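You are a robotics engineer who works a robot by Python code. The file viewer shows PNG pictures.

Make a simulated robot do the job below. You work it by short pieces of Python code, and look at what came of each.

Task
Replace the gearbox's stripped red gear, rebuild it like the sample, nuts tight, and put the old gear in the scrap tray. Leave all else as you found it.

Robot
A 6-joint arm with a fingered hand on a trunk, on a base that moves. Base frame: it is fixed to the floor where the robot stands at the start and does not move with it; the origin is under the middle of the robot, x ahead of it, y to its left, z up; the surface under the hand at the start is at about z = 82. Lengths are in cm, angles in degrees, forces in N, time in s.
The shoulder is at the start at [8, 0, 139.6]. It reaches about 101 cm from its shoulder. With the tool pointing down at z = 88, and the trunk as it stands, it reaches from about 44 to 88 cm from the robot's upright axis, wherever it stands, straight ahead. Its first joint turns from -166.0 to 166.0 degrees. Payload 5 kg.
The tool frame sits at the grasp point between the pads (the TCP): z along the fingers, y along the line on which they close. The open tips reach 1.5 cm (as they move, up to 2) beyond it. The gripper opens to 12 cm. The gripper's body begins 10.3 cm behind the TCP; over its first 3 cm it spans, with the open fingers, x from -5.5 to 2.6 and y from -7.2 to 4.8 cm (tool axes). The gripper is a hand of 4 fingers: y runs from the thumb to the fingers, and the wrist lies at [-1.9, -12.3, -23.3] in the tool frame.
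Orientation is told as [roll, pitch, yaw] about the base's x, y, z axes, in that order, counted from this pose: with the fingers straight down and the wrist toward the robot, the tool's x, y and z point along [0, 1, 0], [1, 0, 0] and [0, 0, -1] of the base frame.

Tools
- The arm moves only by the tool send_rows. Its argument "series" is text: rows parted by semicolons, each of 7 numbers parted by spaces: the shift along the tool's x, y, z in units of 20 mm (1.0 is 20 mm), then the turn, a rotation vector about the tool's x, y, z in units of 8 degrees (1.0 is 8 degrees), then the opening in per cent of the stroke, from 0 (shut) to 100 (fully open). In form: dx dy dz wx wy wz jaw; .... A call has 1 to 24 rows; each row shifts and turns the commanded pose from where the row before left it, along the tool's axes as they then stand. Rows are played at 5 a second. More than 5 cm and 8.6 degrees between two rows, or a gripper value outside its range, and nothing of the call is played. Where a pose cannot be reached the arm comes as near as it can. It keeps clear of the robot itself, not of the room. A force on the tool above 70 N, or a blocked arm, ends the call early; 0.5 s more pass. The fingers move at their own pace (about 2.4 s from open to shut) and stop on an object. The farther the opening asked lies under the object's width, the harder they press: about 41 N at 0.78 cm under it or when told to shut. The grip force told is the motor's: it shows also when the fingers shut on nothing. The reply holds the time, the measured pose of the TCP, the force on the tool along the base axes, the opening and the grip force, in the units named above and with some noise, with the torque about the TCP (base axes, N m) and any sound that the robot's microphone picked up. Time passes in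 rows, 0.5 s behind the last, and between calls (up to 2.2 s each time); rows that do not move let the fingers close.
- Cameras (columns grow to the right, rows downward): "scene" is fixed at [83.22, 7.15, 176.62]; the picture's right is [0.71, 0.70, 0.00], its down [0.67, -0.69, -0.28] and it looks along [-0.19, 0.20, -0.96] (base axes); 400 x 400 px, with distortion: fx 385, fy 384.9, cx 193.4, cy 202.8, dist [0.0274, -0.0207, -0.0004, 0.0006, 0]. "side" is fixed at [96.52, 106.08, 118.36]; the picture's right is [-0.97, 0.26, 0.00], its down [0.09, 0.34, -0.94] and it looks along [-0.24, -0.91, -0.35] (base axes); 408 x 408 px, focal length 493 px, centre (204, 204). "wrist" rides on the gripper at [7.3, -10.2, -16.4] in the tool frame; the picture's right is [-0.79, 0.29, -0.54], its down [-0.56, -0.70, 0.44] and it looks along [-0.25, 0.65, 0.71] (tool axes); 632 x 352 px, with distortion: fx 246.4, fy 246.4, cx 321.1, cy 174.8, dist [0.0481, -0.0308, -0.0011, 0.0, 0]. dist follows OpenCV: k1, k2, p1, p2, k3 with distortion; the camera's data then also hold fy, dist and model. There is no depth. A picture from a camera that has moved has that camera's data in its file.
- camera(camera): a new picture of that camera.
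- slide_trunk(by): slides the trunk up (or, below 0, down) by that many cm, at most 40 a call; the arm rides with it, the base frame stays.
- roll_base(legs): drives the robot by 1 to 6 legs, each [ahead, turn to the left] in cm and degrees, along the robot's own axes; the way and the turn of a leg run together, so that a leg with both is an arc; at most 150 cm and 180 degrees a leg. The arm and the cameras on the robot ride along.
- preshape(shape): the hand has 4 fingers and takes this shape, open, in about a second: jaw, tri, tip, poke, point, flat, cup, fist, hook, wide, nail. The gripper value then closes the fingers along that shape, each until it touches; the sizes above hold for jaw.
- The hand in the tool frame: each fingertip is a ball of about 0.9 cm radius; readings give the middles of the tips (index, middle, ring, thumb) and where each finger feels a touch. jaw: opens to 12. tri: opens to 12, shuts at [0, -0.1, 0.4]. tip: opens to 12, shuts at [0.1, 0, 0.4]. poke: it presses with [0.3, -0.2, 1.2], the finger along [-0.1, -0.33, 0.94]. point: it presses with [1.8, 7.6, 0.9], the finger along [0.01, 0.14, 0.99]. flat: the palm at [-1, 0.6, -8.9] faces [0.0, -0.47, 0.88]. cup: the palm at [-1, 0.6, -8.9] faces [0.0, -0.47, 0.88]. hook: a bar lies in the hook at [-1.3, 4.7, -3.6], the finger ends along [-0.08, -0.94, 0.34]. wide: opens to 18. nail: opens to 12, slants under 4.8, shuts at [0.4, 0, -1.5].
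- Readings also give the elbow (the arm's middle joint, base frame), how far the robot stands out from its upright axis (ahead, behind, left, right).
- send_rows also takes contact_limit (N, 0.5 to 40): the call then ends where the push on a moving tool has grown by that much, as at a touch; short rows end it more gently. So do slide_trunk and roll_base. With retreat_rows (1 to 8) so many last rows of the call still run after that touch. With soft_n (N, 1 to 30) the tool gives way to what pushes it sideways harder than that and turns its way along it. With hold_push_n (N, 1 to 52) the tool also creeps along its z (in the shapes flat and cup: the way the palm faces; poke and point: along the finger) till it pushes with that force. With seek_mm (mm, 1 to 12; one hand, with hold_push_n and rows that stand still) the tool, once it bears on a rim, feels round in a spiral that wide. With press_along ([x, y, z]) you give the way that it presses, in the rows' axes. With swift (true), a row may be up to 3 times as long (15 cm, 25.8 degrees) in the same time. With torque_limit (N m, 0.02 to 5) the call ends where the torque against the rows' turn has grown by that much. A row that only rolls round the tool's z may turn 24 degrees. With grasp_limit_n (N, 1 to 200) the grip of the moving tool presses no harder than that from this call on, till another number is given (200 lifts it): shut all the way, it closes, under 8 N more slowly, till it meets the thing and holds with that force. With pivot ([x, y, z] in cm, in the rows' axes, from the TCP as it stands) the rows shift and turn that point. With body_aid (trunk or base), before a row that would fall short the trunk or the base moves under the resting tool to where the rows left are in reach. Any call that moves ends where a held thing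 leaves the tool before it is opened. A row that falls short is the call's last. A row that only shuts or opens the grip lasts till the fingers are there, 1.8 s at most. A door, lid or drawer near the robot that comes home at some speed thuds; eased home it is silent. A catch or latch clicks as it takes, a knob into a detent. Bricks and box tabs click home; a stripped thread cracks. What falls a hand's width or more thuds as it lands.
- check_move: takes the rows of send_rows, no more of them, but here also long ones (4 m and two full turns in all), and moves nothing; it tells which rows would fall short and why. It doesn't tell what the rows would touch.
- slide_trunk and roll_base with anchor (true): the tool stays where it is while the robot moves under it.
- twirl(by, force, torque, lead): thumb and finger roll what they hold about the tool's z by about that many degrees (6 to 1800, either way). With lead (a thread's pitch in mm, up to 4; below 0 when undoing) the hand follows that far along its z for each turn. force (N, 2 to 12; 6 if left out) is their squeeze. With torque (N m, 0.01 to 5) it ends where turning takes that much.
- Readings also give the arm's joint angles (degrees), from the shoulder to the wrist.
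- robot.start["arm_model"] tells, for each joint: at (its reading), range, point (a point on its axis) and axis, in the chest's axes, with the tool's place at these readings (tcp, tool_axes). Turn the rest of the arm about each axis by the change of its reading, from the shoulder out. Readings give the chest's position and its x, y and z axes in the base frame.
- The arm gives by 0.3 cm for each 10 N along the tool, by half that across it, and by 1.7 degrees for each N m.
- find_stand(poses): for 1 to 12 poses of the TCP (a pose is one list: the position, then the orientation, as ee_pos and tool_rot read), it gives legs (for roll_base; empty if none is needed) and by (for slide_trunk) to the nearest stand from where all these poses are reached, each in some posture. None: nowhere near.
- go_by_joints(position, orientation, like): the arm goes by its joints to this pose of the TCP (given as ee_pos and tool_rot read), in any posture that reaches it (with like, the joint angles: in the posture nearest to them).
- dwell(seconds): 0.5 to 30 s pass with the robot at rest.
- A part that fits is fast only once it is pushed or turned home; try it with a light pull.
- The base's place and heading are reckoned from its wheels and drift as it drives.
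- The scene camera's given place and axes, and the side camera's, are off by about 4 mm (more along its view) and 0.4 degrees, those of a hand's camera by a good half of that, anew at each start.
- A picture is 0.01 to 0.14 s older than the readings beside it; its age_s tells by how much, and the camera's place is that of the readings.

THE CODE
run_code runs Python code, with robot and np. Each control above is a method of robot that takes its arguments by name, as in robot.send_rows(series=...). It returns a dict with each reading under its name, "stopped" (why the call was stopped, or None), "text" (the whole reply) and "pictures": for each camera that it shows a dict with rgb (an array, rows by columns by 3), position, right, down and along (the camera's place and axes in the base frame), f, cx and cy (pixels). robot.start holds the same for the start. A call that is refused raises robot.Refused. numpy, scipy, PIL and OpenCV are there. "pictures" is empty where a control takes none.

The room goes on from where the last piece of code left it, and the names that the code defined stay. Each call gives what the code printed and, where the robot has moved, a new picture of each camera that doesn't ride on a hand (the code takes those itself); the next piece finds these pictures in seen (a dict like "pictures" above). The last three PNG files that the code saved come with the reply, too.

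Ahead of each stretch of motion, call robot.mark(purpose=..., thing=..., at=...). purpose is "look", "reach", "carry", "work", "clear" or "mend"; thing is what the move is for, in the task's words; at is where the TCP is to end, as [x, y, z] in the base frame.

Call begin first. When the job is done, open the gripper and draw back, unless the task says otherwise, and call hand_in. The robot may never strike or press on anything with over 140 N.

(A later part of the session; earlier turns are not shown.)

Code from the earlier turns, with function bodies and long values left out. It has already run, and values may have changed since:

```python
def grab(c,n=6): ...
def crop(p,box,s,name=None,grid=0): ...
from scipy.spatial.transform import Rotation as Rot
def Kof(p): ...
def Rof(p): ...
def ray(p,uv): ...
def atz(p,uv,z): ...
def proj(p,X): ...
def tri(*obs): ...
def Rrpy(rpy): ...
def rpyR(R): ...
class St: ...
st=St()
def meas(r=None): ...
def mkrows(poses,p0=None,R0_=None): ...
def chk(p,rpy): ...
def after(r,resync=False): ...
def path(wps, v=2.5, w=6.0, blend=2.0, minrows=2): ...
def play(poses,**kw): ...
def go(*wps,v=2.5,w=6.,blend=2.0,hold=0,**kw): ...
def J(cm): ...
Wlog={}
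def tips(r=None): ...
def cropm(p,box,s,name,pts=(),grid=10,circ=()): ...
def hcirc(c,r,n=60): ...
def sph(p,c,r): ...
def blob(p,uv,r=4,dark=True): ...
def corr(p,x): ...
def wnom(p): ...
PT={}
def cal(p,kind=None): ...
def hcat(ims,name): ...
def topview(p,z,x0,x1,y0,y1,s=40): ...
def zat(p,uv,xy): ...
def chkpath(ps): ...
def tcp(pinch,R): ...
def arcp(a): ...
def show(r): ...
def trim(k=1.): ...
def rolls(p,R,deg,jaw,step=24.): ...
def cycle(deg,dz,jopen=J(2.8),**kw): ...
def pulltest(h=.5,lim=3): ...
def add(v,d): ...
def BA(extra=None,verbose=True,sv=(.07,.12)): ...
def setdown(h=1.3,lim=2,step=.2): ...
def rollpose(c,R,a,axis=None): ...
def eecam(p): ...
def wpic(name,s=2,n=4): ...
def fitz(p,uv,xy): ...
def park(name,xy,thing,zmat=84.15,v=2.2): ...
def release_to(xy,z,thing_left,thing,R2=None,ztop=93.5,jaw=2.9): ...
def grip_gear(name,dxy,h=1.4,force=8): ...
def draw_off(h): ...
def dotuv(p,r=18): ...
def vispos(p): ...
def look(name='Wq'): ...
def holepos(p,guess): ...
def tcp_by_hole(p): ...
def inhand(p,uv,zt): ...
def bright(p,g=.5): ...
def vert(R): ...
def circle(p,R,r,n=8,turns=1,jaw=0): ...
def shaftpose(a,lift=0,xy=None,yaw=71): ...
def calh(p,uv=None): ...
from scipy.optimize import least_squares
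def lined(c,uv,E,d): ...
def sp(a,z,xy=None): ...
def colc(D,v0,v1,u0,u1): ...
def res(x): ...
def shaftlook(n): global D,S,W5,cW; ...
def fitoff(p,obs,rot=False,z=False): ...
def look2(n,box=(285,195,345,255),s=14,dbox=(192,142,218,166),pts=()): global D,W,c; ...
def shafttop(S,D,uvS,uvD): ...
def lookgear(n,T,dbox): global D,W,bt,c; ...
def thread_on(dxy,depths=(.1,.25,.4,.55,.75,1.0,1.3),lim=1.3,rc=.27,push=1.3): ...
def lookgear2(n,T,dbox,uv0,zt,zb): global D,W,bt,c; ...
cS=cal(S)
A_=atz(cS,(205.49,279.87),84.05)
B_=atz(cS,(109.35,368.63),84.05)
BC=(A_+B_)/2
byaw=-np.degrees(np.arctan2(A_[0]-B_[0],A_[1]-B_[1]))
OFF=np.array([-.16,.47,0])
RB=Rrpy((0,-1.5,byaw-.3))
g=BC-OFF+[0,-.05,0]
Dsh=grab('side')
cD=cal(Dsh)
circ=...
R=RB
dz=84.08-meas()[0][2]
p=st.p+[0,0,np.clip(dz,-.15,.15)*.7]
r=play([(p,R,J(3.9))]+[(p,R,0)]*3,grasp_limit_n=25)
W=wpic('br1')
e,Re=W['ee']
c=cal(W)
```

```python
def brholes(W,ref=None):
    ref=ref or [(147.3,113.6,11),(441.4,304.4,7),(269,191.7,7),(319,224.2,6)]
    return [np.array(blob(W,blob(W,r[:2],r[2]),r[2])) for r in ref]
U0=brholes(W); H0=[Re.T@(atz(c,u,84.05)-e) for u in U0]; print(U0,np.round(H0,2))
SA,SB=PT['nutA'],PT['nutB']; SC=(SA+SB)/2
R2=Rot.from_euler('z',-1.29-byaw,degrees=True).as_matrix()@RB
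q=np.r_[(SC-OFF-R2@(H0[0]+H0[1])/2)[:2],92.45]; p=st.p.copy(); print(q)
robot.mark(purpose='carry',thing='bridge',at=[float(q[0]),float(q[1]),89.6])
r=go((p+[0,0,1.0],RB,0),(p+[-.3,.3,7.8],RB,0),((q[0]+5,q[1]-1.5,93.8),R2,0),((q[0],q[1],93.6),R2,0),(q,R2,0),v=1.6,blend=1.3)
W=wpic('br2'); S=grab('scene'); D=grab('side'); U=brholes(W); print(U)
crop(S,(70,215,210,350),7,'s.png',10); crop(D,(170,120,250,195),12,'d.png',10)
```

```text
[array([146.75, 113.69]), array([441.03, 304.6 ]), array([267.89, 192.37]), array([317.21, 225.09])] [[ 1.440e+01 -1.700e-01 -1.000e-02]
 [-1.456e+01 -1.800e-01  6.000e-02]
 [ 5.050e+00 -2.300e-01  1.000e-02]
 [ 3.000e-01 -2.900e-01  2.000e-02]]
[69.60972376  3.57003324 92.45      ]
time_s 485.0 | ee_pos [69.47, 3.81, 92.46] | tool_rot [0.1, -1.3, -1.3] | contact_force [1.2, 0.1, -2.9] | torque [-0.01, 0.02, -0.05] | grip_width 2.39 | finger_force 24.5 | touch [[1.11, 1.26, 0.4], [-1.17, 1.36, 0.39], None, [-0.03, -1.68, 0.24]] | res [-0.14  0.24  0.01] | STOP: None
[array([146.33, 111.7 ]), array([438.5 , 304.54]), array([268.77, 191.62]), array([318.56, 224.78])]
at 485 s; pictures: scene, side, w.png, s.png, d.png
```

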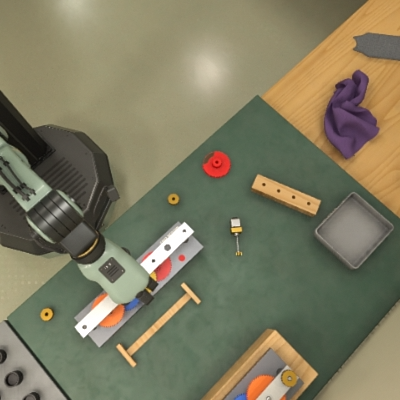

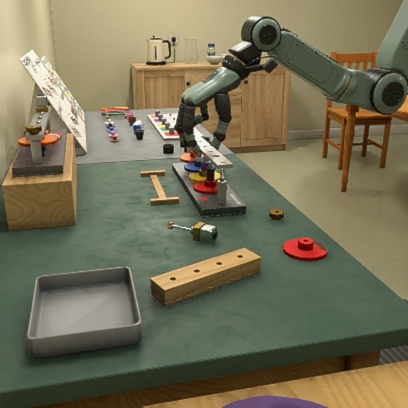

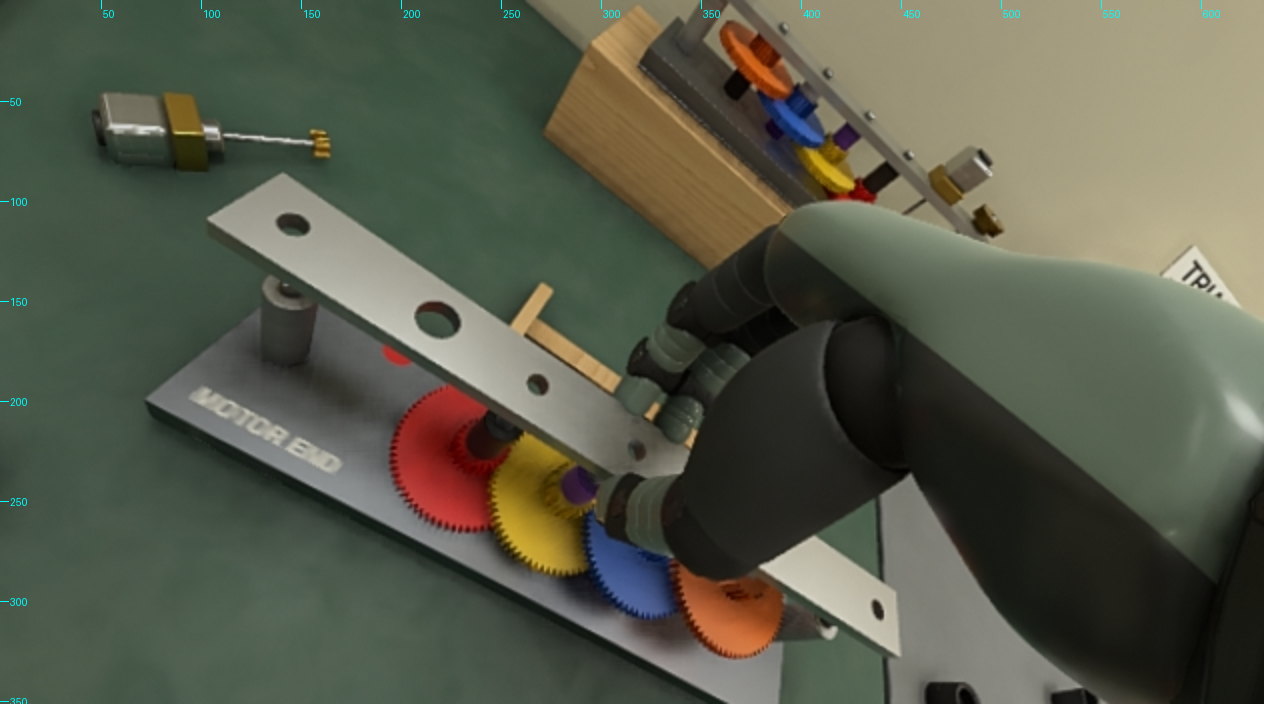

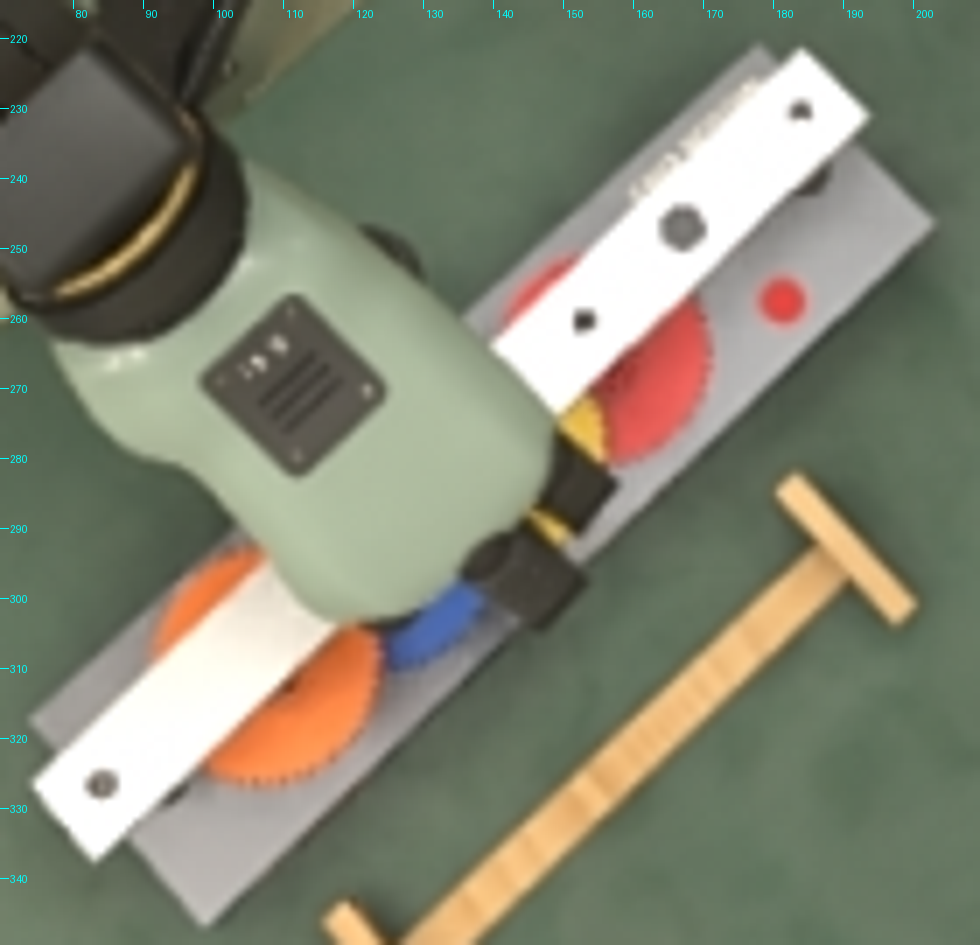

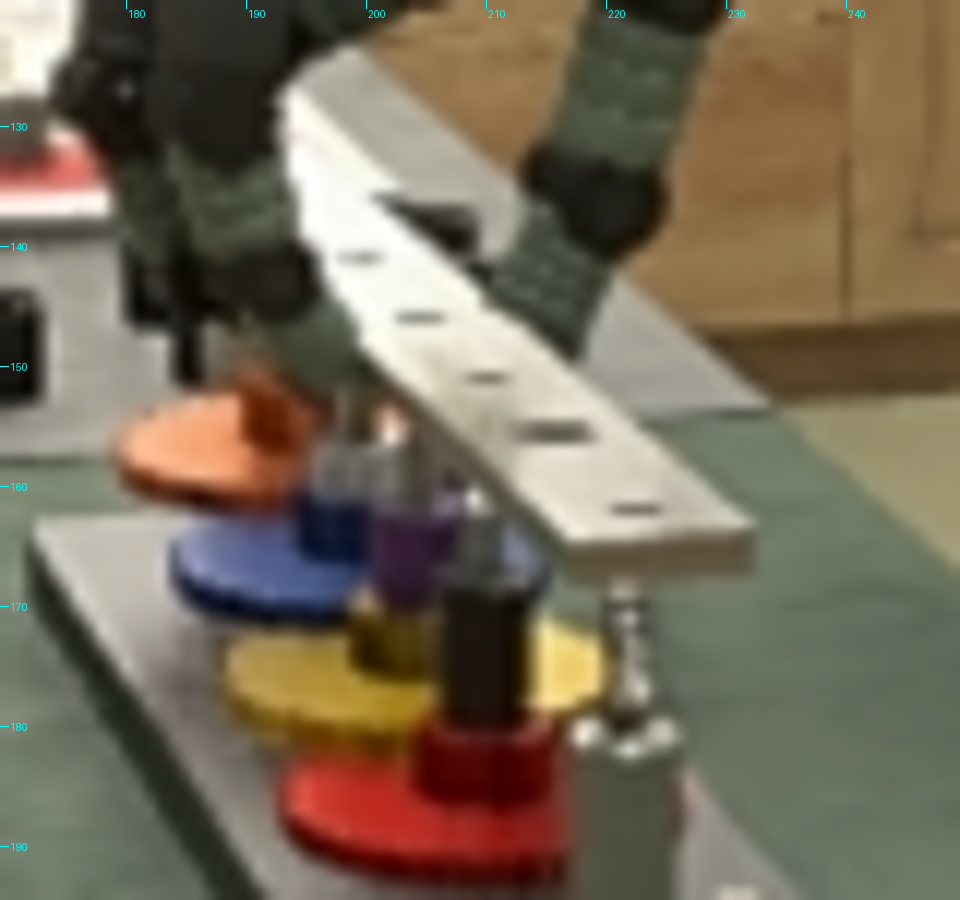

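```python
SH=dict(A=14.5,M=9.25,R=5.07,Y=.27,B=-4.53,Bs=-14.5)
def fitbridge(S,D,W,uS,uD,uW,lm,verbose=True):
    cS,cD=cal(S),cal(D); c0=cal(W)
    oS={k:np.array(blob(S,blob(S,v,3),3 if k!='M' else 5)) for k,v in uS.items()}
    def hp(x,k): return x[:3]+SH[k]*np.array([-np.sin(np.radians(x[3])),np.cos(np.radians(x[3])),np.radians(x[4])])
    def cw(x):
        q=dict(c0); Rz=Rot.from_euler('z',x[8],degrees=True).as_matrix(); e=W['ee'][0]
        q['position']=Rz@(c0['position']-e)+e+x[5:8]
        for k in('right','down','along'): q[k]=Rz@np.array(c0[k])
        return q
    def f(x):
        r=[]
        for k,u in oS.items(): r+=list((proj(cS,hp(x,k))[0]-u)*3)
        for k,u in uD.items(): r+=list((proj(cD,hp(x,k))[0]-u)*3)
        q=cw(x)
        for k,u in uW.items(): r+=list(proj(q,hp(x,k))[0]-u)
        for X,u in lm: r+=list(proj(q,X)[0]-u)
        r+=list((x[5:8]-OFF)/.1)+[(x[8]-.3)/.3]
        return np.array(r)
    o=least_squares(f,np.r_[SC[:2],92.4,-1.3,0,OFF,0]); x=o.x
    A,B=hp(x,'A'),hp(x,'Bs')
    print('centre',x[:3].round(2),'yaw %.2f pitch %.2f'%(x[3],x[4]),'off',x[5:].round(2),'rms %.2f'%np.sqrt(np.mean(o.fun**2)))
    print('A',A.round(2),'errA',(SA-A).round(2)[:2],' B',B.round(2),'errB',(SB-B).round(2)[:2])
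    if verbose: print(o.fun.round(1))
    return x
uD={k:blob(D,v,3) for k,v in dict(A=(222.5,161.8),M=(215.8,155.4),R=(210,150.9),Y=(204.5,145.9),B=(199.5,141)).items()}; print(uD)
uD=dict(A=(222.5,161.8),M=(215.7,155.4),R=(210,150.9),Y=(204.5,145.9),B=(199.5,141))
crop(W,(60,185,100,215),20,'a.png',5)
uS=dict(A=(184,230.3),M=(167.2,247),R=(153.1,260.3),Bs=(84.1,326.4))
x=fitbridge(S,D,W,uS,uD,dict(A=U[0],Bs=U[1],R=U[2],Y=U[3]),[(PT['c2'],(72.6,200.3))])
for nm,X,uvS in (('A',SA,None),('B',SB,None)): print(nm,proj(cal(S),X),proj(cal(D),X))
```

```text
{'A': (np.float64(222.39), np.float64(164.24)), 'M': (np.float64(215.66), np.float64(155.57)), 'R': (np.float64(209.92), np.float64(152.07)), 'Y': (np.float64(204.61), np.float64(146.27)), 'B': (np.float64(199.34), np.float64(141.43))}
centre [69.26  4.14 92.37] yaw -0.85 pitch 1.10 off [-0.14  0.51  0.    0.27] rms 0.45
A [69.48 18.64 92.64] errA [ 0.12 -0.15]  B [ 69.05 -10.36  92.09] errB [-0.1  -0.21]
[-0.   0.7 -0.5 -0.1  0.1  0.   0.8 -1.   0.2  0.1 -1.  -0.   0.4 -0.6
  0.1 -0.6 -0.3  0.4 -0.1  0.4  0.1 -0.3  0.3  0.6 -0.1 -0.1 -0.3 -1.
  0.2  0.4  0.  -0.1]
A [[184.01509463 232.84638347]] [[221.6698488  169.33759623]]
B [[ 84.51032424 326.5218309 ]] [[190.17051986 136.40164772]]
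at 485 s; pictures: a.png
```

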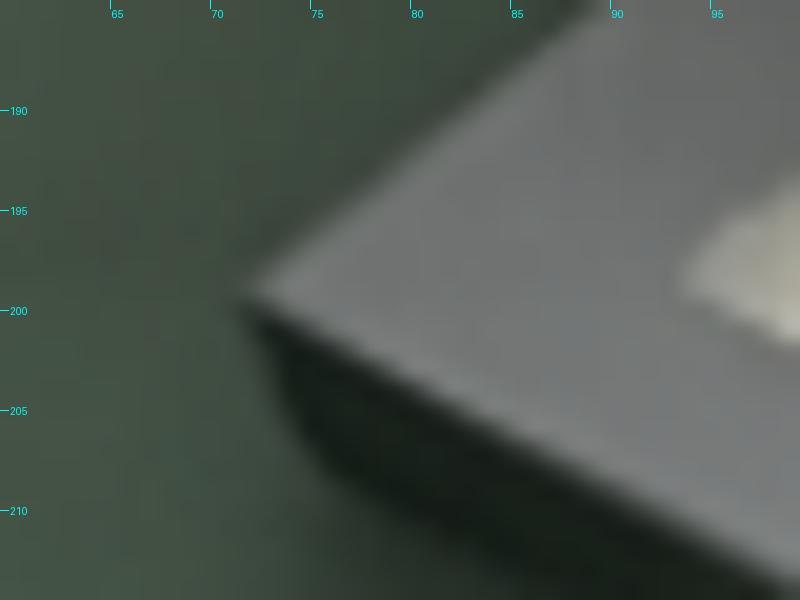

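```python
c=cal(Wlog['br1']); print('hole A dia',np.linalg.norm(atz(c,(138.5,113.2),84.05)-atz(c,(155.8,114),84.05)),'hole R dia',np.linalg.norm(atz(c,(263.3,191.7),84.05)-atz(c,(274.7,191.7),84.05)))
Rc=Rot.from_euler('xz',[-1.1,-.44],degrees=True).as_matrix(); R3=Rc@st.R; p=st.p+[0.01,-.16,0]
r=play([(p,R3,0),(p-[0,0,.1],R3,0)]+[(p-[0,0,z],R3,0) for z in (.25,.4,.55,.7,.85,1.0,1.15,1.3)],contact_limit=1.5)
def lookbr(n):
    global W,S,D,U
    W=wpic(n); S=grab('scene'); D=grab('side'); U=brholes(W); print(np.round(U,1))
    crop(S,(70,215,210,350),7,'s.png',10); crop(D,(180,125,240,185),16,'d.png',10)
lookbr('br3')
```

```text
hole A dia 0.9278922380935499 hole R dia 0.9371472805397196
time_s 486.8 | ee_pos [69.69, 3.44, 92.07] | tool_rot [-0.9, -1.8, -1.9] | contact_force [0.4, 0.6, -1.4] | torque [-0.01, 0.0, -0.03] | grip_width 2.39 | finger_force 25.1 | touch [[1.05, 1.26, 0.41], [-1.08, 1.26, 0.45], None, [0.03, -1.72, 0.33]] | res [0. 0. 0.] | STOP: stopped in row 7: the force on the tool changed by as much as was asked; the commanded pose now lies on the row's line, as far along as the tool got
[[146.9 109.7]
 [436.9 305.1]
 [269.1 191.2]
 [318.4 224.8]]
at 487 s; pictures: scene, side, w.png, s.png, d.png
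```

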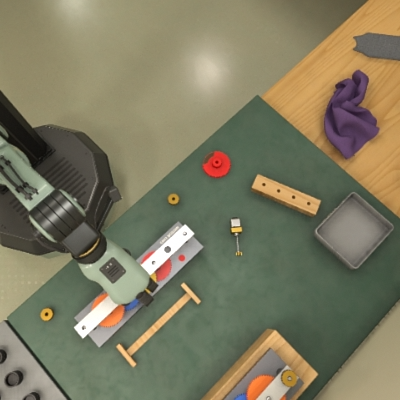

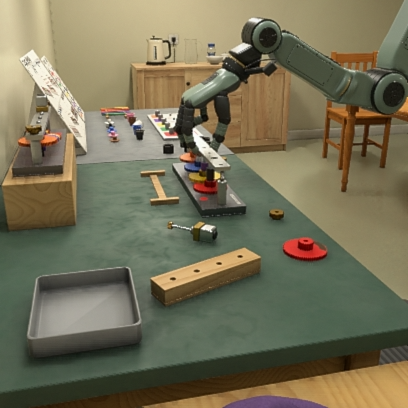

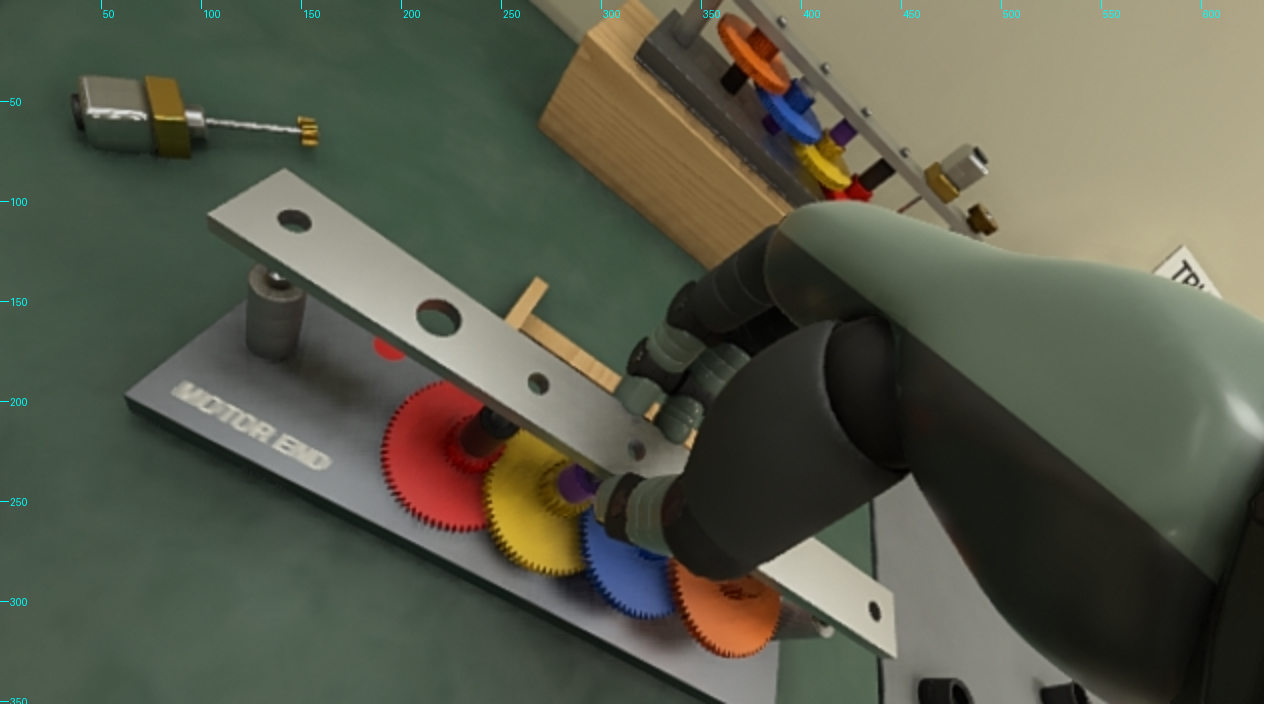

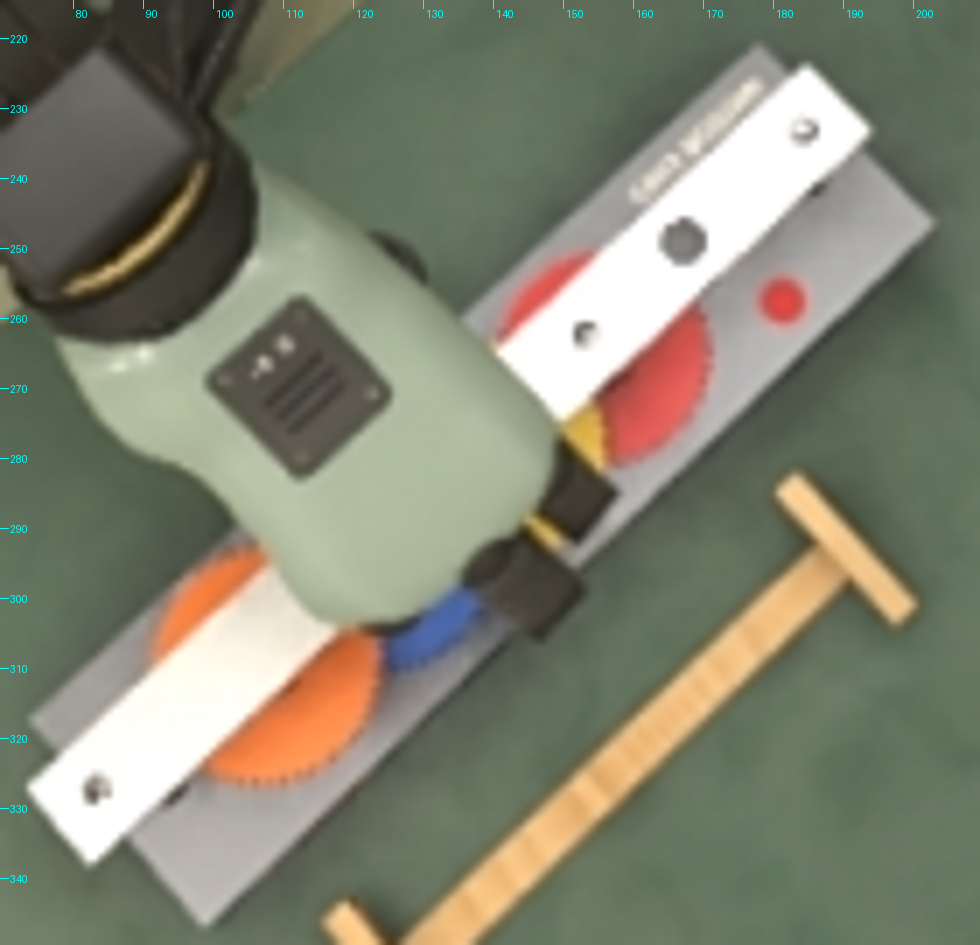

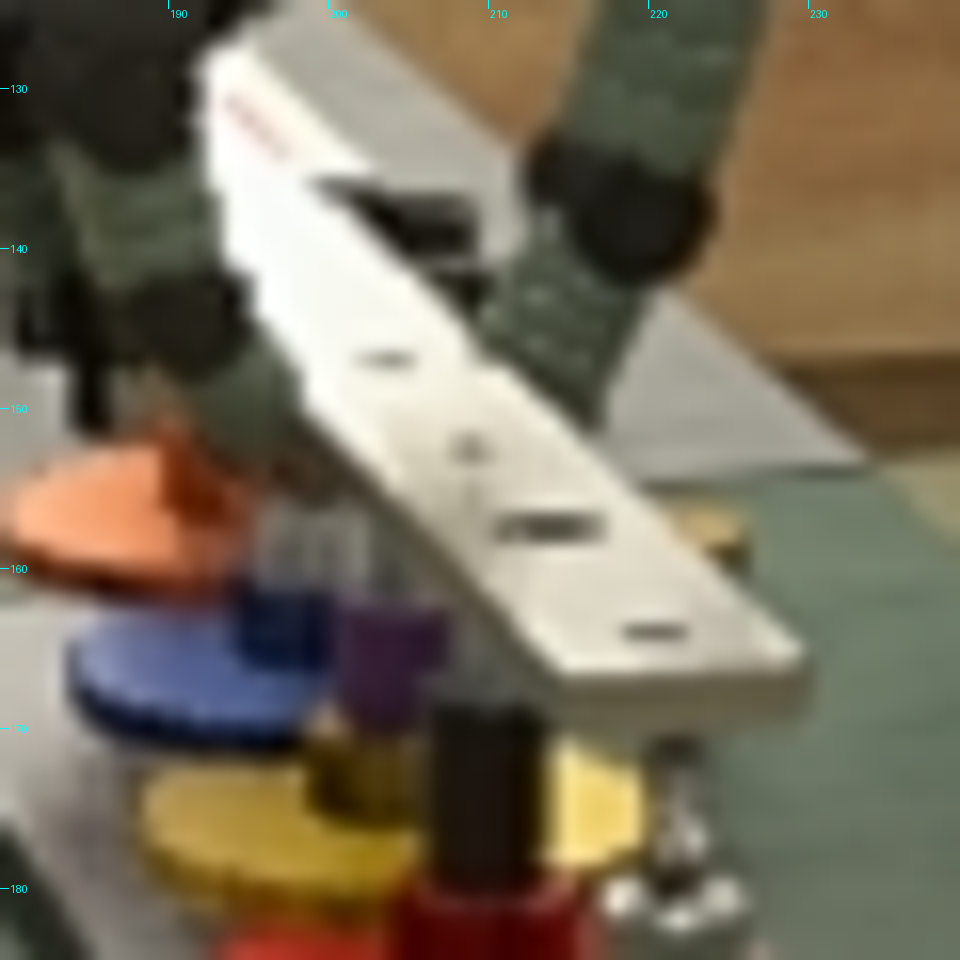

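```python
def ring(S,uv,r=3.2):
    # centre of a hole whose inside may be bright: use the outline of non-saturated pixels
    g=S['rgb'].astype(float).mean(2); u,v=int(round(uv[0])),int(round(uv[1])); k=int(r+1)
    w=g[v-k:v+k+1,u-k:u+k+1]; yy,xx=np.mgrid[v-k:v+k+1,u-k:u+k+1]; m=np.clip((np.percentile(w,90)-w)/25,0,1)*(np.hypot(xx-uv[0],yy-uv[1])<r+.5)
    return np.array([(m*xx).sum()/m.sum(),(m*yy).sum()/m.sum()])
def fitbridge2(uS,uD,lm):
    global blob
    b0=blob; blob=lambda p,uv,r=3,dark=True: tuple(ring(p,uv,4.2 if r==5 else 2.9))
    try: x=fitbridge(S,D,W,uS,uD,dict(A=U[0],Bs=U[1],R=U[2],Y=U[3]),lm)
    finally: blob=b0
    return x
crop(W,(50,182,90,212),20,'a.png',5)
x=fitbridge2(dict(A=(184.4,233),M=(167.2,249),R=(153.2,262.2),Bs=(83.3,327.3)),dict(A=(220.4,164),M=(213.9,157.4),R=(208.8,152.6),Y=(203.6,146.9)),[(PT['c2'],(61.7,197.6))])
hcat([cropm(cal(S)|{'rgb':S['rgb']},(176,225,192,241),30,'s.png',pts=[SA,SA+[0,0,.8]],grid=5),cropm(cal(S)|{'rgb':S['rgb']},(76,319,92,335),30,'s.png',pts=[SB,SB+[0,0,.8]],grid=5)],'s.png')
print(st.p,rpyR(st.R),rpyR(R3))
```

```text
centre [69.4   3.88 91.99] yaw -1.75 pitch 0.61 off [-0.1   0.53  0.05  0.18] rms 0.46
A [69.85 18.37 92.15] errA [-0.25  0.12]  B [ 68.96 -10.61  91.84] errB [-0.02  0.05]
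[ 0.  -0.7 -0.4  0.3 -0.5 -0.3  0.6 -0.7 -0.3  0.2 -0.8 -0.3 -0.1 -0.7
  0.   0.7  0.2  0.4  0.3 -0.2  0.1  0.3 -0.2 -0.4 -0.4 -0.9  0.6  0.6
  0.5 -0.4]
[69.69  3.44 92.07] [-0.9 -1.8 -1.9] [-1.09996875 -1.53024373 -2.00091507]
at 487 s; pictures: a.png, s.png
```

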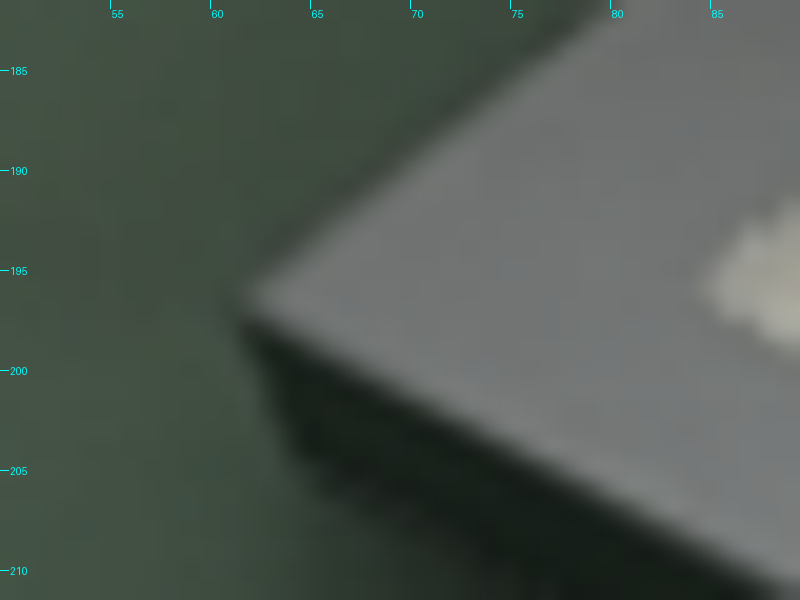

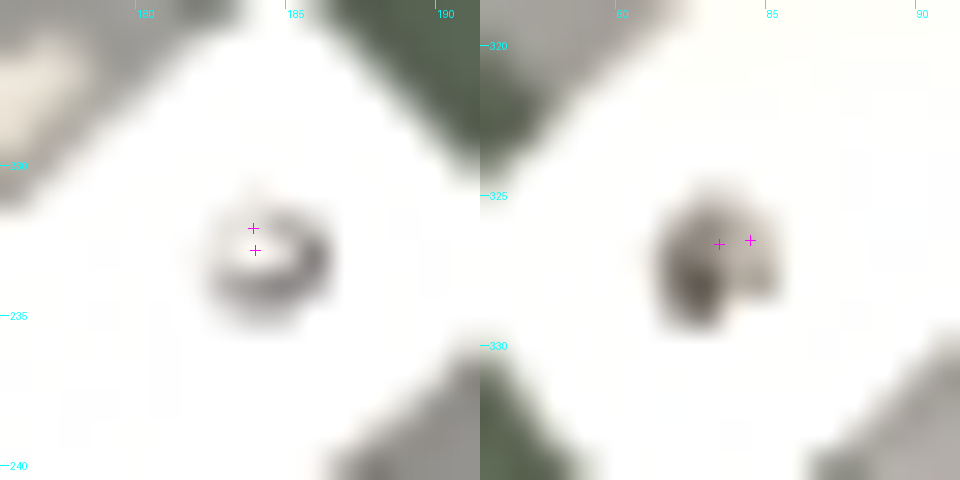

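```python
Rc=Rot.from_euler('xz',[-.4,.42],degrees=True).as_matrix(); R4=Rc@st.R; p=st.p+[-.13,.08,0]
r=play([(p+[0,0,.08],R4,0),(p+[0,0,.05],R4,0)]+[(p-[0,0,z],R4,0) for z in (.05,.15,.25,.37,.5,.65,.8)],contact_limit=2.5)
lookbr('br4')
```

```text
time_s 489.1 | ee_pos [69.43, 3.52, 91.36] | tool_rot [-1.3, -1.3, -1.2] | contact_force [-0.1, -0.5, -1.8] | torque [0.02, -0.02, 0.0] | grip_width 2.36 | finger_force 25.1 | touch [[1.1, 1.47, 0.48], [-1.11, 1.3, 0.36], None, [0.07, -1.57, 0.26]] | res [-0.13  0.    0.09] | STOP: None
[[145.3 111. ]
 [438.5 306.3]
 [268.7 191. ]
 [318.3 223.9]]
at 489 s; pictures: scene, side, w.png, s.png, d.png
```

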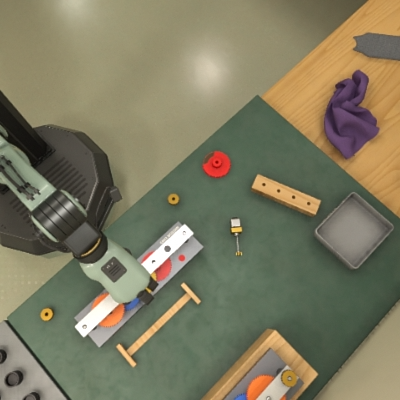

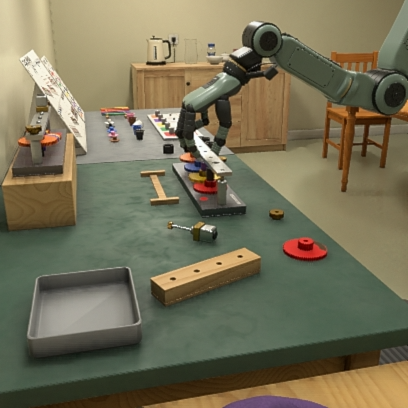

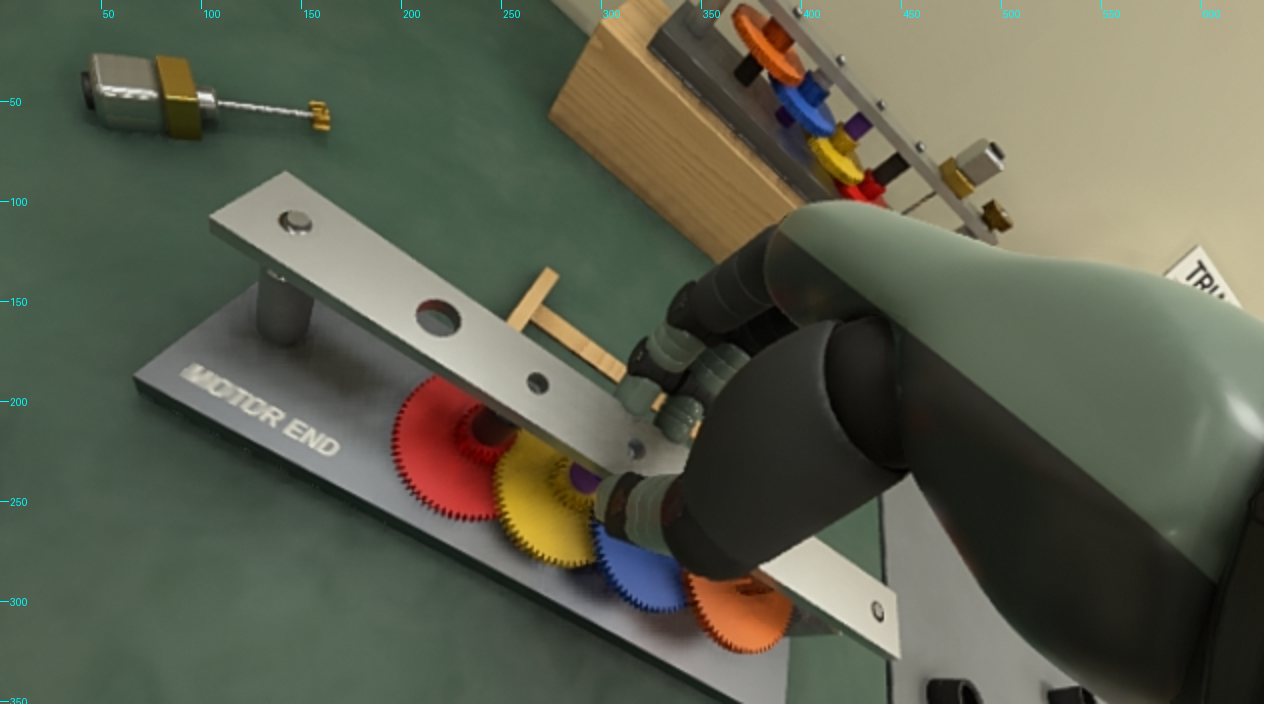

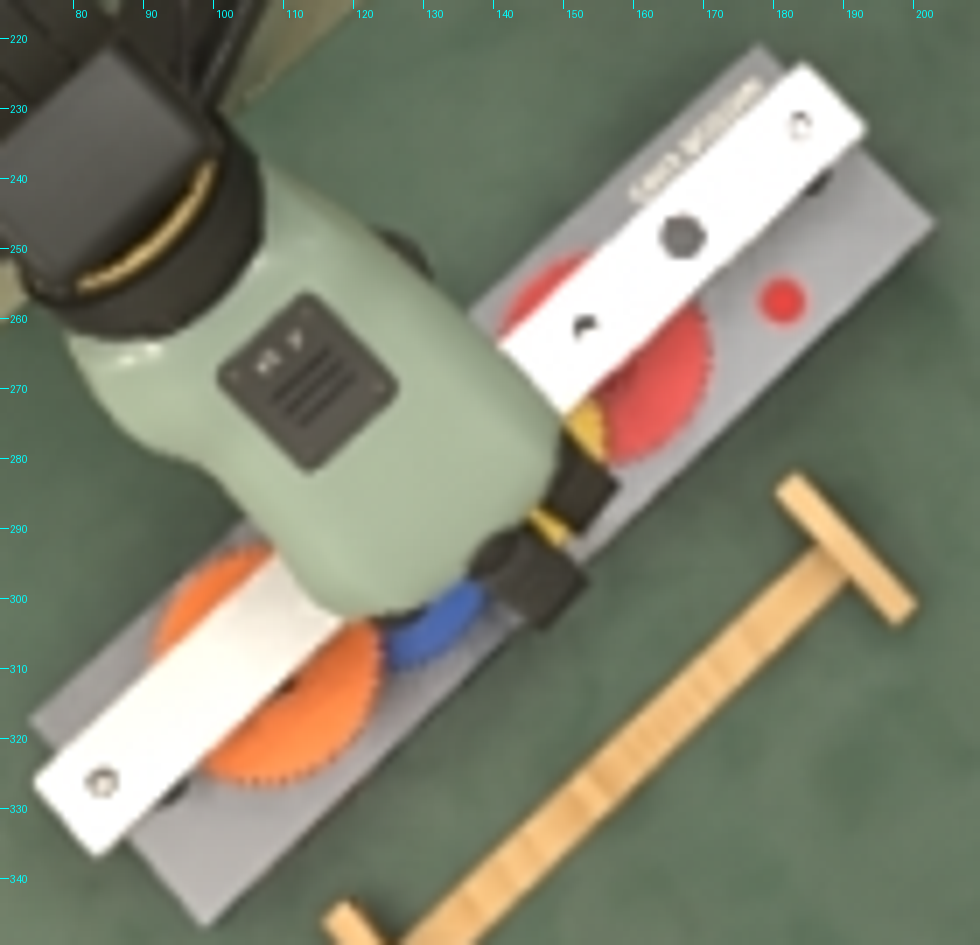

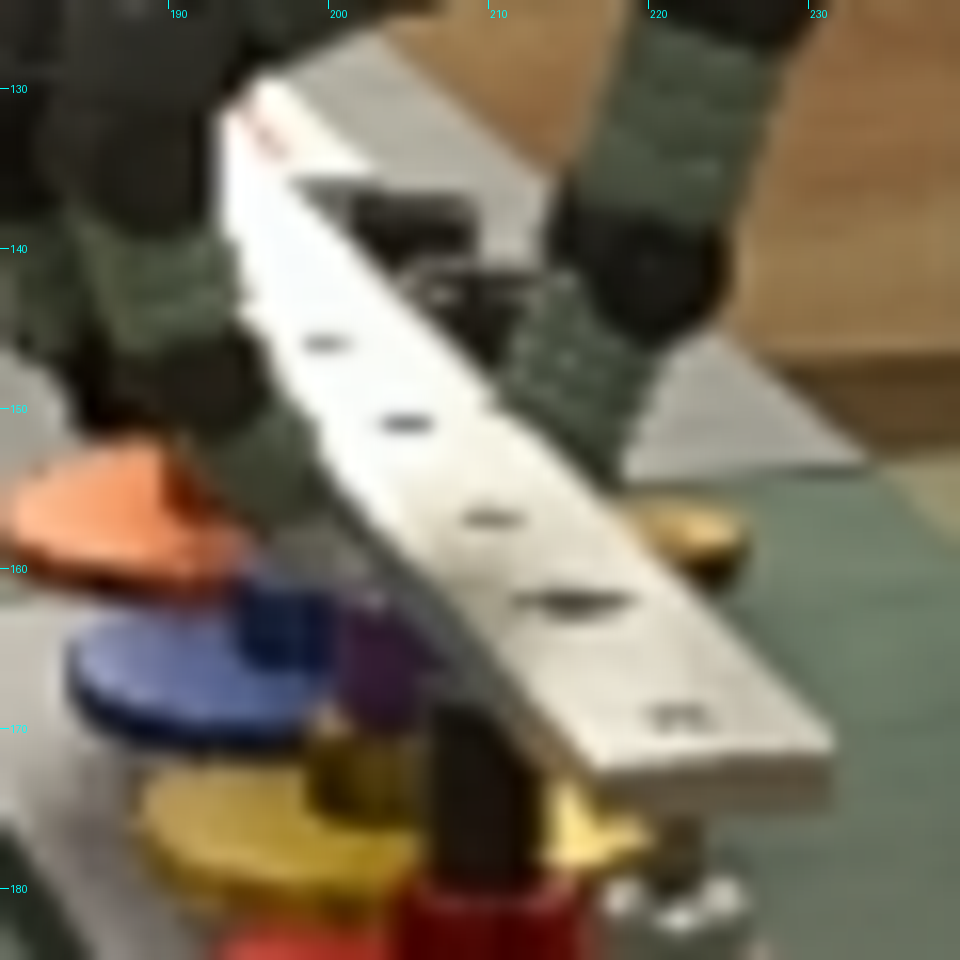

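```python
p=st.p+[.08,-.02,0]; R=st.R.copy()
r=play([(np.r_[p[:2],z],R,0) for z in (91.1,90.95,90.8,90.65,90.45,90.25,90.05,89.85,89.7,89.55,89.4,89.25)],contact_limit=3)
lookbr('br5')
```

```text
time_s 491.8 | ee_pos [69.52, 3.48, 89.82] | tool_rot [-1.3, -1.4, -1.2] | contact_force [-0.8, -0.1, 0.4] | torque [0.0, 0.03, 0.03] | grip_width 2.15 | finger_force 24.8 | touch [[1.11, 1.34, 0.47], [-1.11, 1.42, 0.47], None, [0.09, -1.55, 0.29]] | res [0. 0. 0.] | STOP: stopped in row 11: the force on the tool changed by as much as was asked; the commanded pose now lies on the row's line, as far along as the tool got
[[147.8 106.3]
 [443.2 303.5]
 [267.6 191.6]
 [315.7 223.4]]
at 492 s; pictures: scene, side, w.png, s.png, d.png
```

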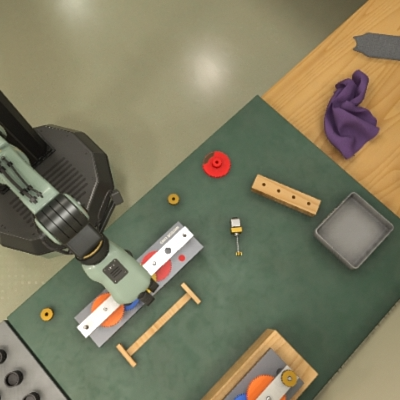

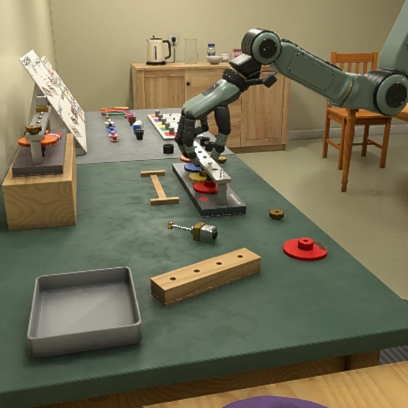

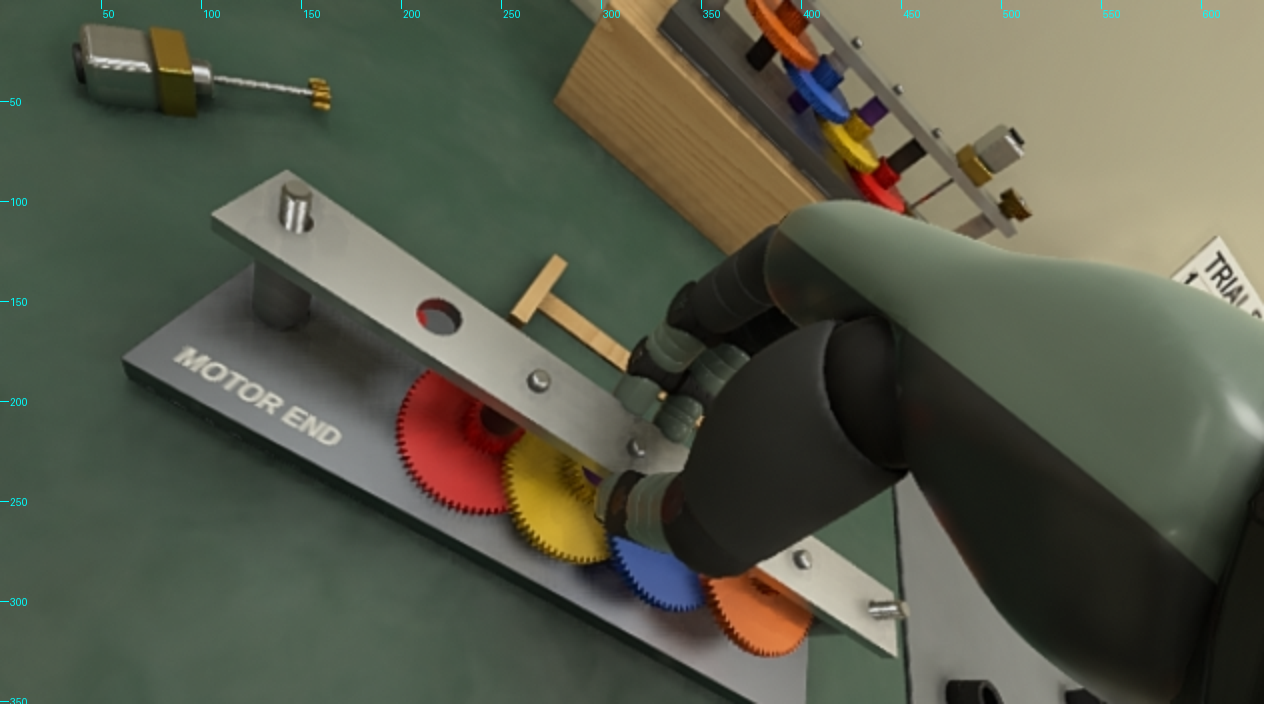

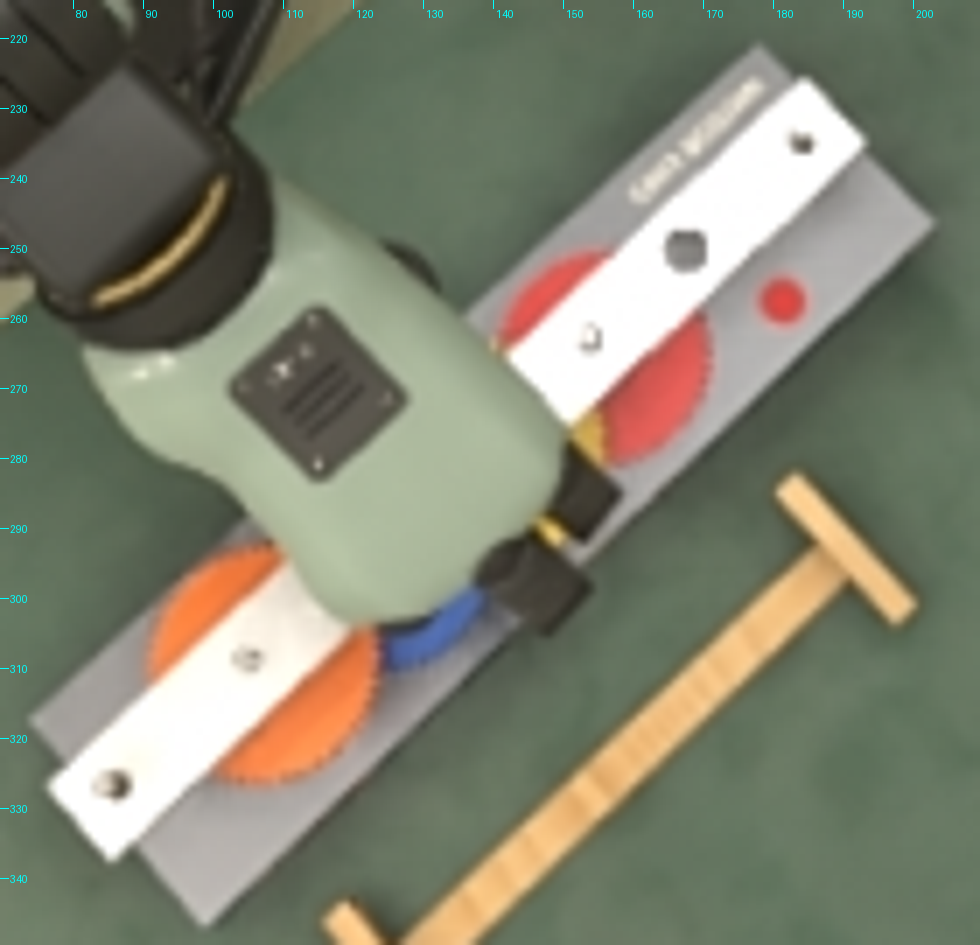

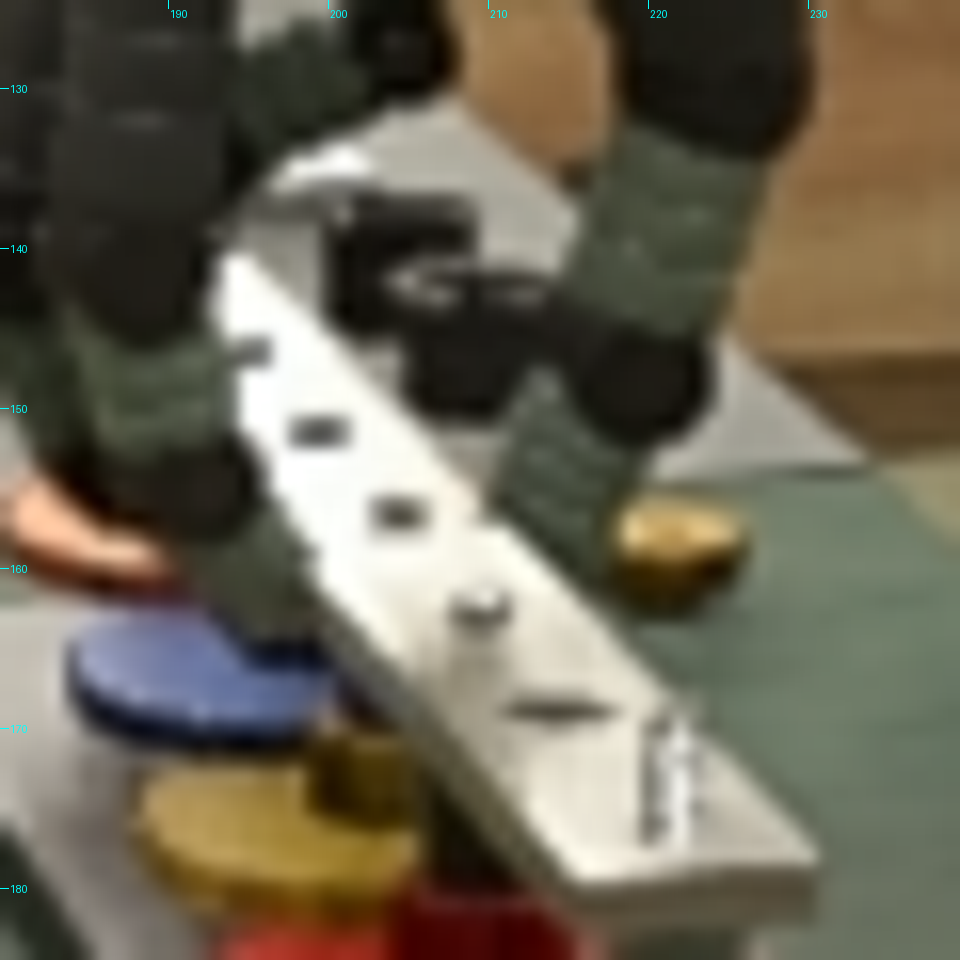

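```python
cS=cal(S); NB=atz(cS,blob(S,(46.2,314.2),2),83.45); NA=atz(cS,blob(S,(173.2,199.2),2),83.45); print(NB,NA)
RN=Rrpy((0,0,0)); g=NB-OFF-RN@np.array([.03,.1,0])
p,R=st.p.copy(),st.R.copy()
robot.mark(purpose='clear',thing='bridge',at=[69.5,3.5,93.5])
play([(p-[0,0,.08],R,J(4.0))])
robot.mark(purpose='reach',thing='nut of the far end',at=[float(g[0]),float(g[1]),83.8])
r=go(((p[0],p[1],93.6),R,J(4.0)),((61,-9,93.2),RN,J(3.6)),((g[0],g[1],89),RN,J(3.5)),((g[0],g[1],85.5),RN,J(3.5)),v=2.4,blend=1.6)
W=wpic('n0'); uv=blob(W,proj(cal(W),NB-OFF)[0],6); P1=atz(cal(W),uv,83.45); e,Re=W['ee']; print(uv,P1,'in tool',Re.T@(P1-e),r['fingertips'])
crop(bright(W,.8),(260,170,370,280),8,'a.png',10)
Sbr=grab('scene'); Dbr=grab('side')
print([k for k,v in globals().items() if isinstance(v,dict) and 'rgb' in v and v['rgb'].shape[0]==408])
crop(Dbr,(170,125,250,205),12,'d.png',10)
```

```text
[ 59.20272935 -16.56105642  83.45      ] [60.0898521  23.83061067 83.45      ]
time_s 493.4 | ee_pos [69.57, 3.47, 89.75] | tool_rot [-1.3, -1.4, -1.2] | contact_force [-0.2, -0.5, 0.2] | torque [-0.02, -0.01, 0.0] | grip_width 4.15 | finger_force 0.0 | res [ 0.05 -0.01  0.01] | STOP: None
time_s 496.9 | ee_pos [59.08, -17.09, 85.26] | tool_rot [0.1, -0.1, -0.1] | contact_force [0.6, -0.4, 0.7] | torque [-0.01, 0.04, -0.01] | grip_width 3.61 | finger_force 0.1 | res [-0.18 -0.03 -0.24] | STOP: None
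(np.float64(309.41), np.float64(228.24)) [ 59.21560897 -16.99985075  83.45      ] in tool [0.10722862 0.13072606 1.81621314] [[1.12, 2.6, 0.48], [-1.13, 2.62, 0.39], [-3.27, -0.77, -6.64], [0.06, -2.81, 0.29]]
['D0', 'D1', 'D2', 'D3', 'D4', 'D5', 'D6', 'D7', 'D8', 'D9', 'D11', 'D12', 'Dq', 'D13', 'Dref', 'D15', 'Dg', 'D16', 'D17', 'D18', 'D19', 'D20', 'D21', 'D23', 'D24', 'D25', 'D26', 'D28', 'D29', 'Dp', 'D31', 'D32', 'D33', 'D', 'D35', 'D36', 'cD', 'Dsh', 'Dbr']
at 497 s; pictures: scene, side, w.png, a.png, d.png
```

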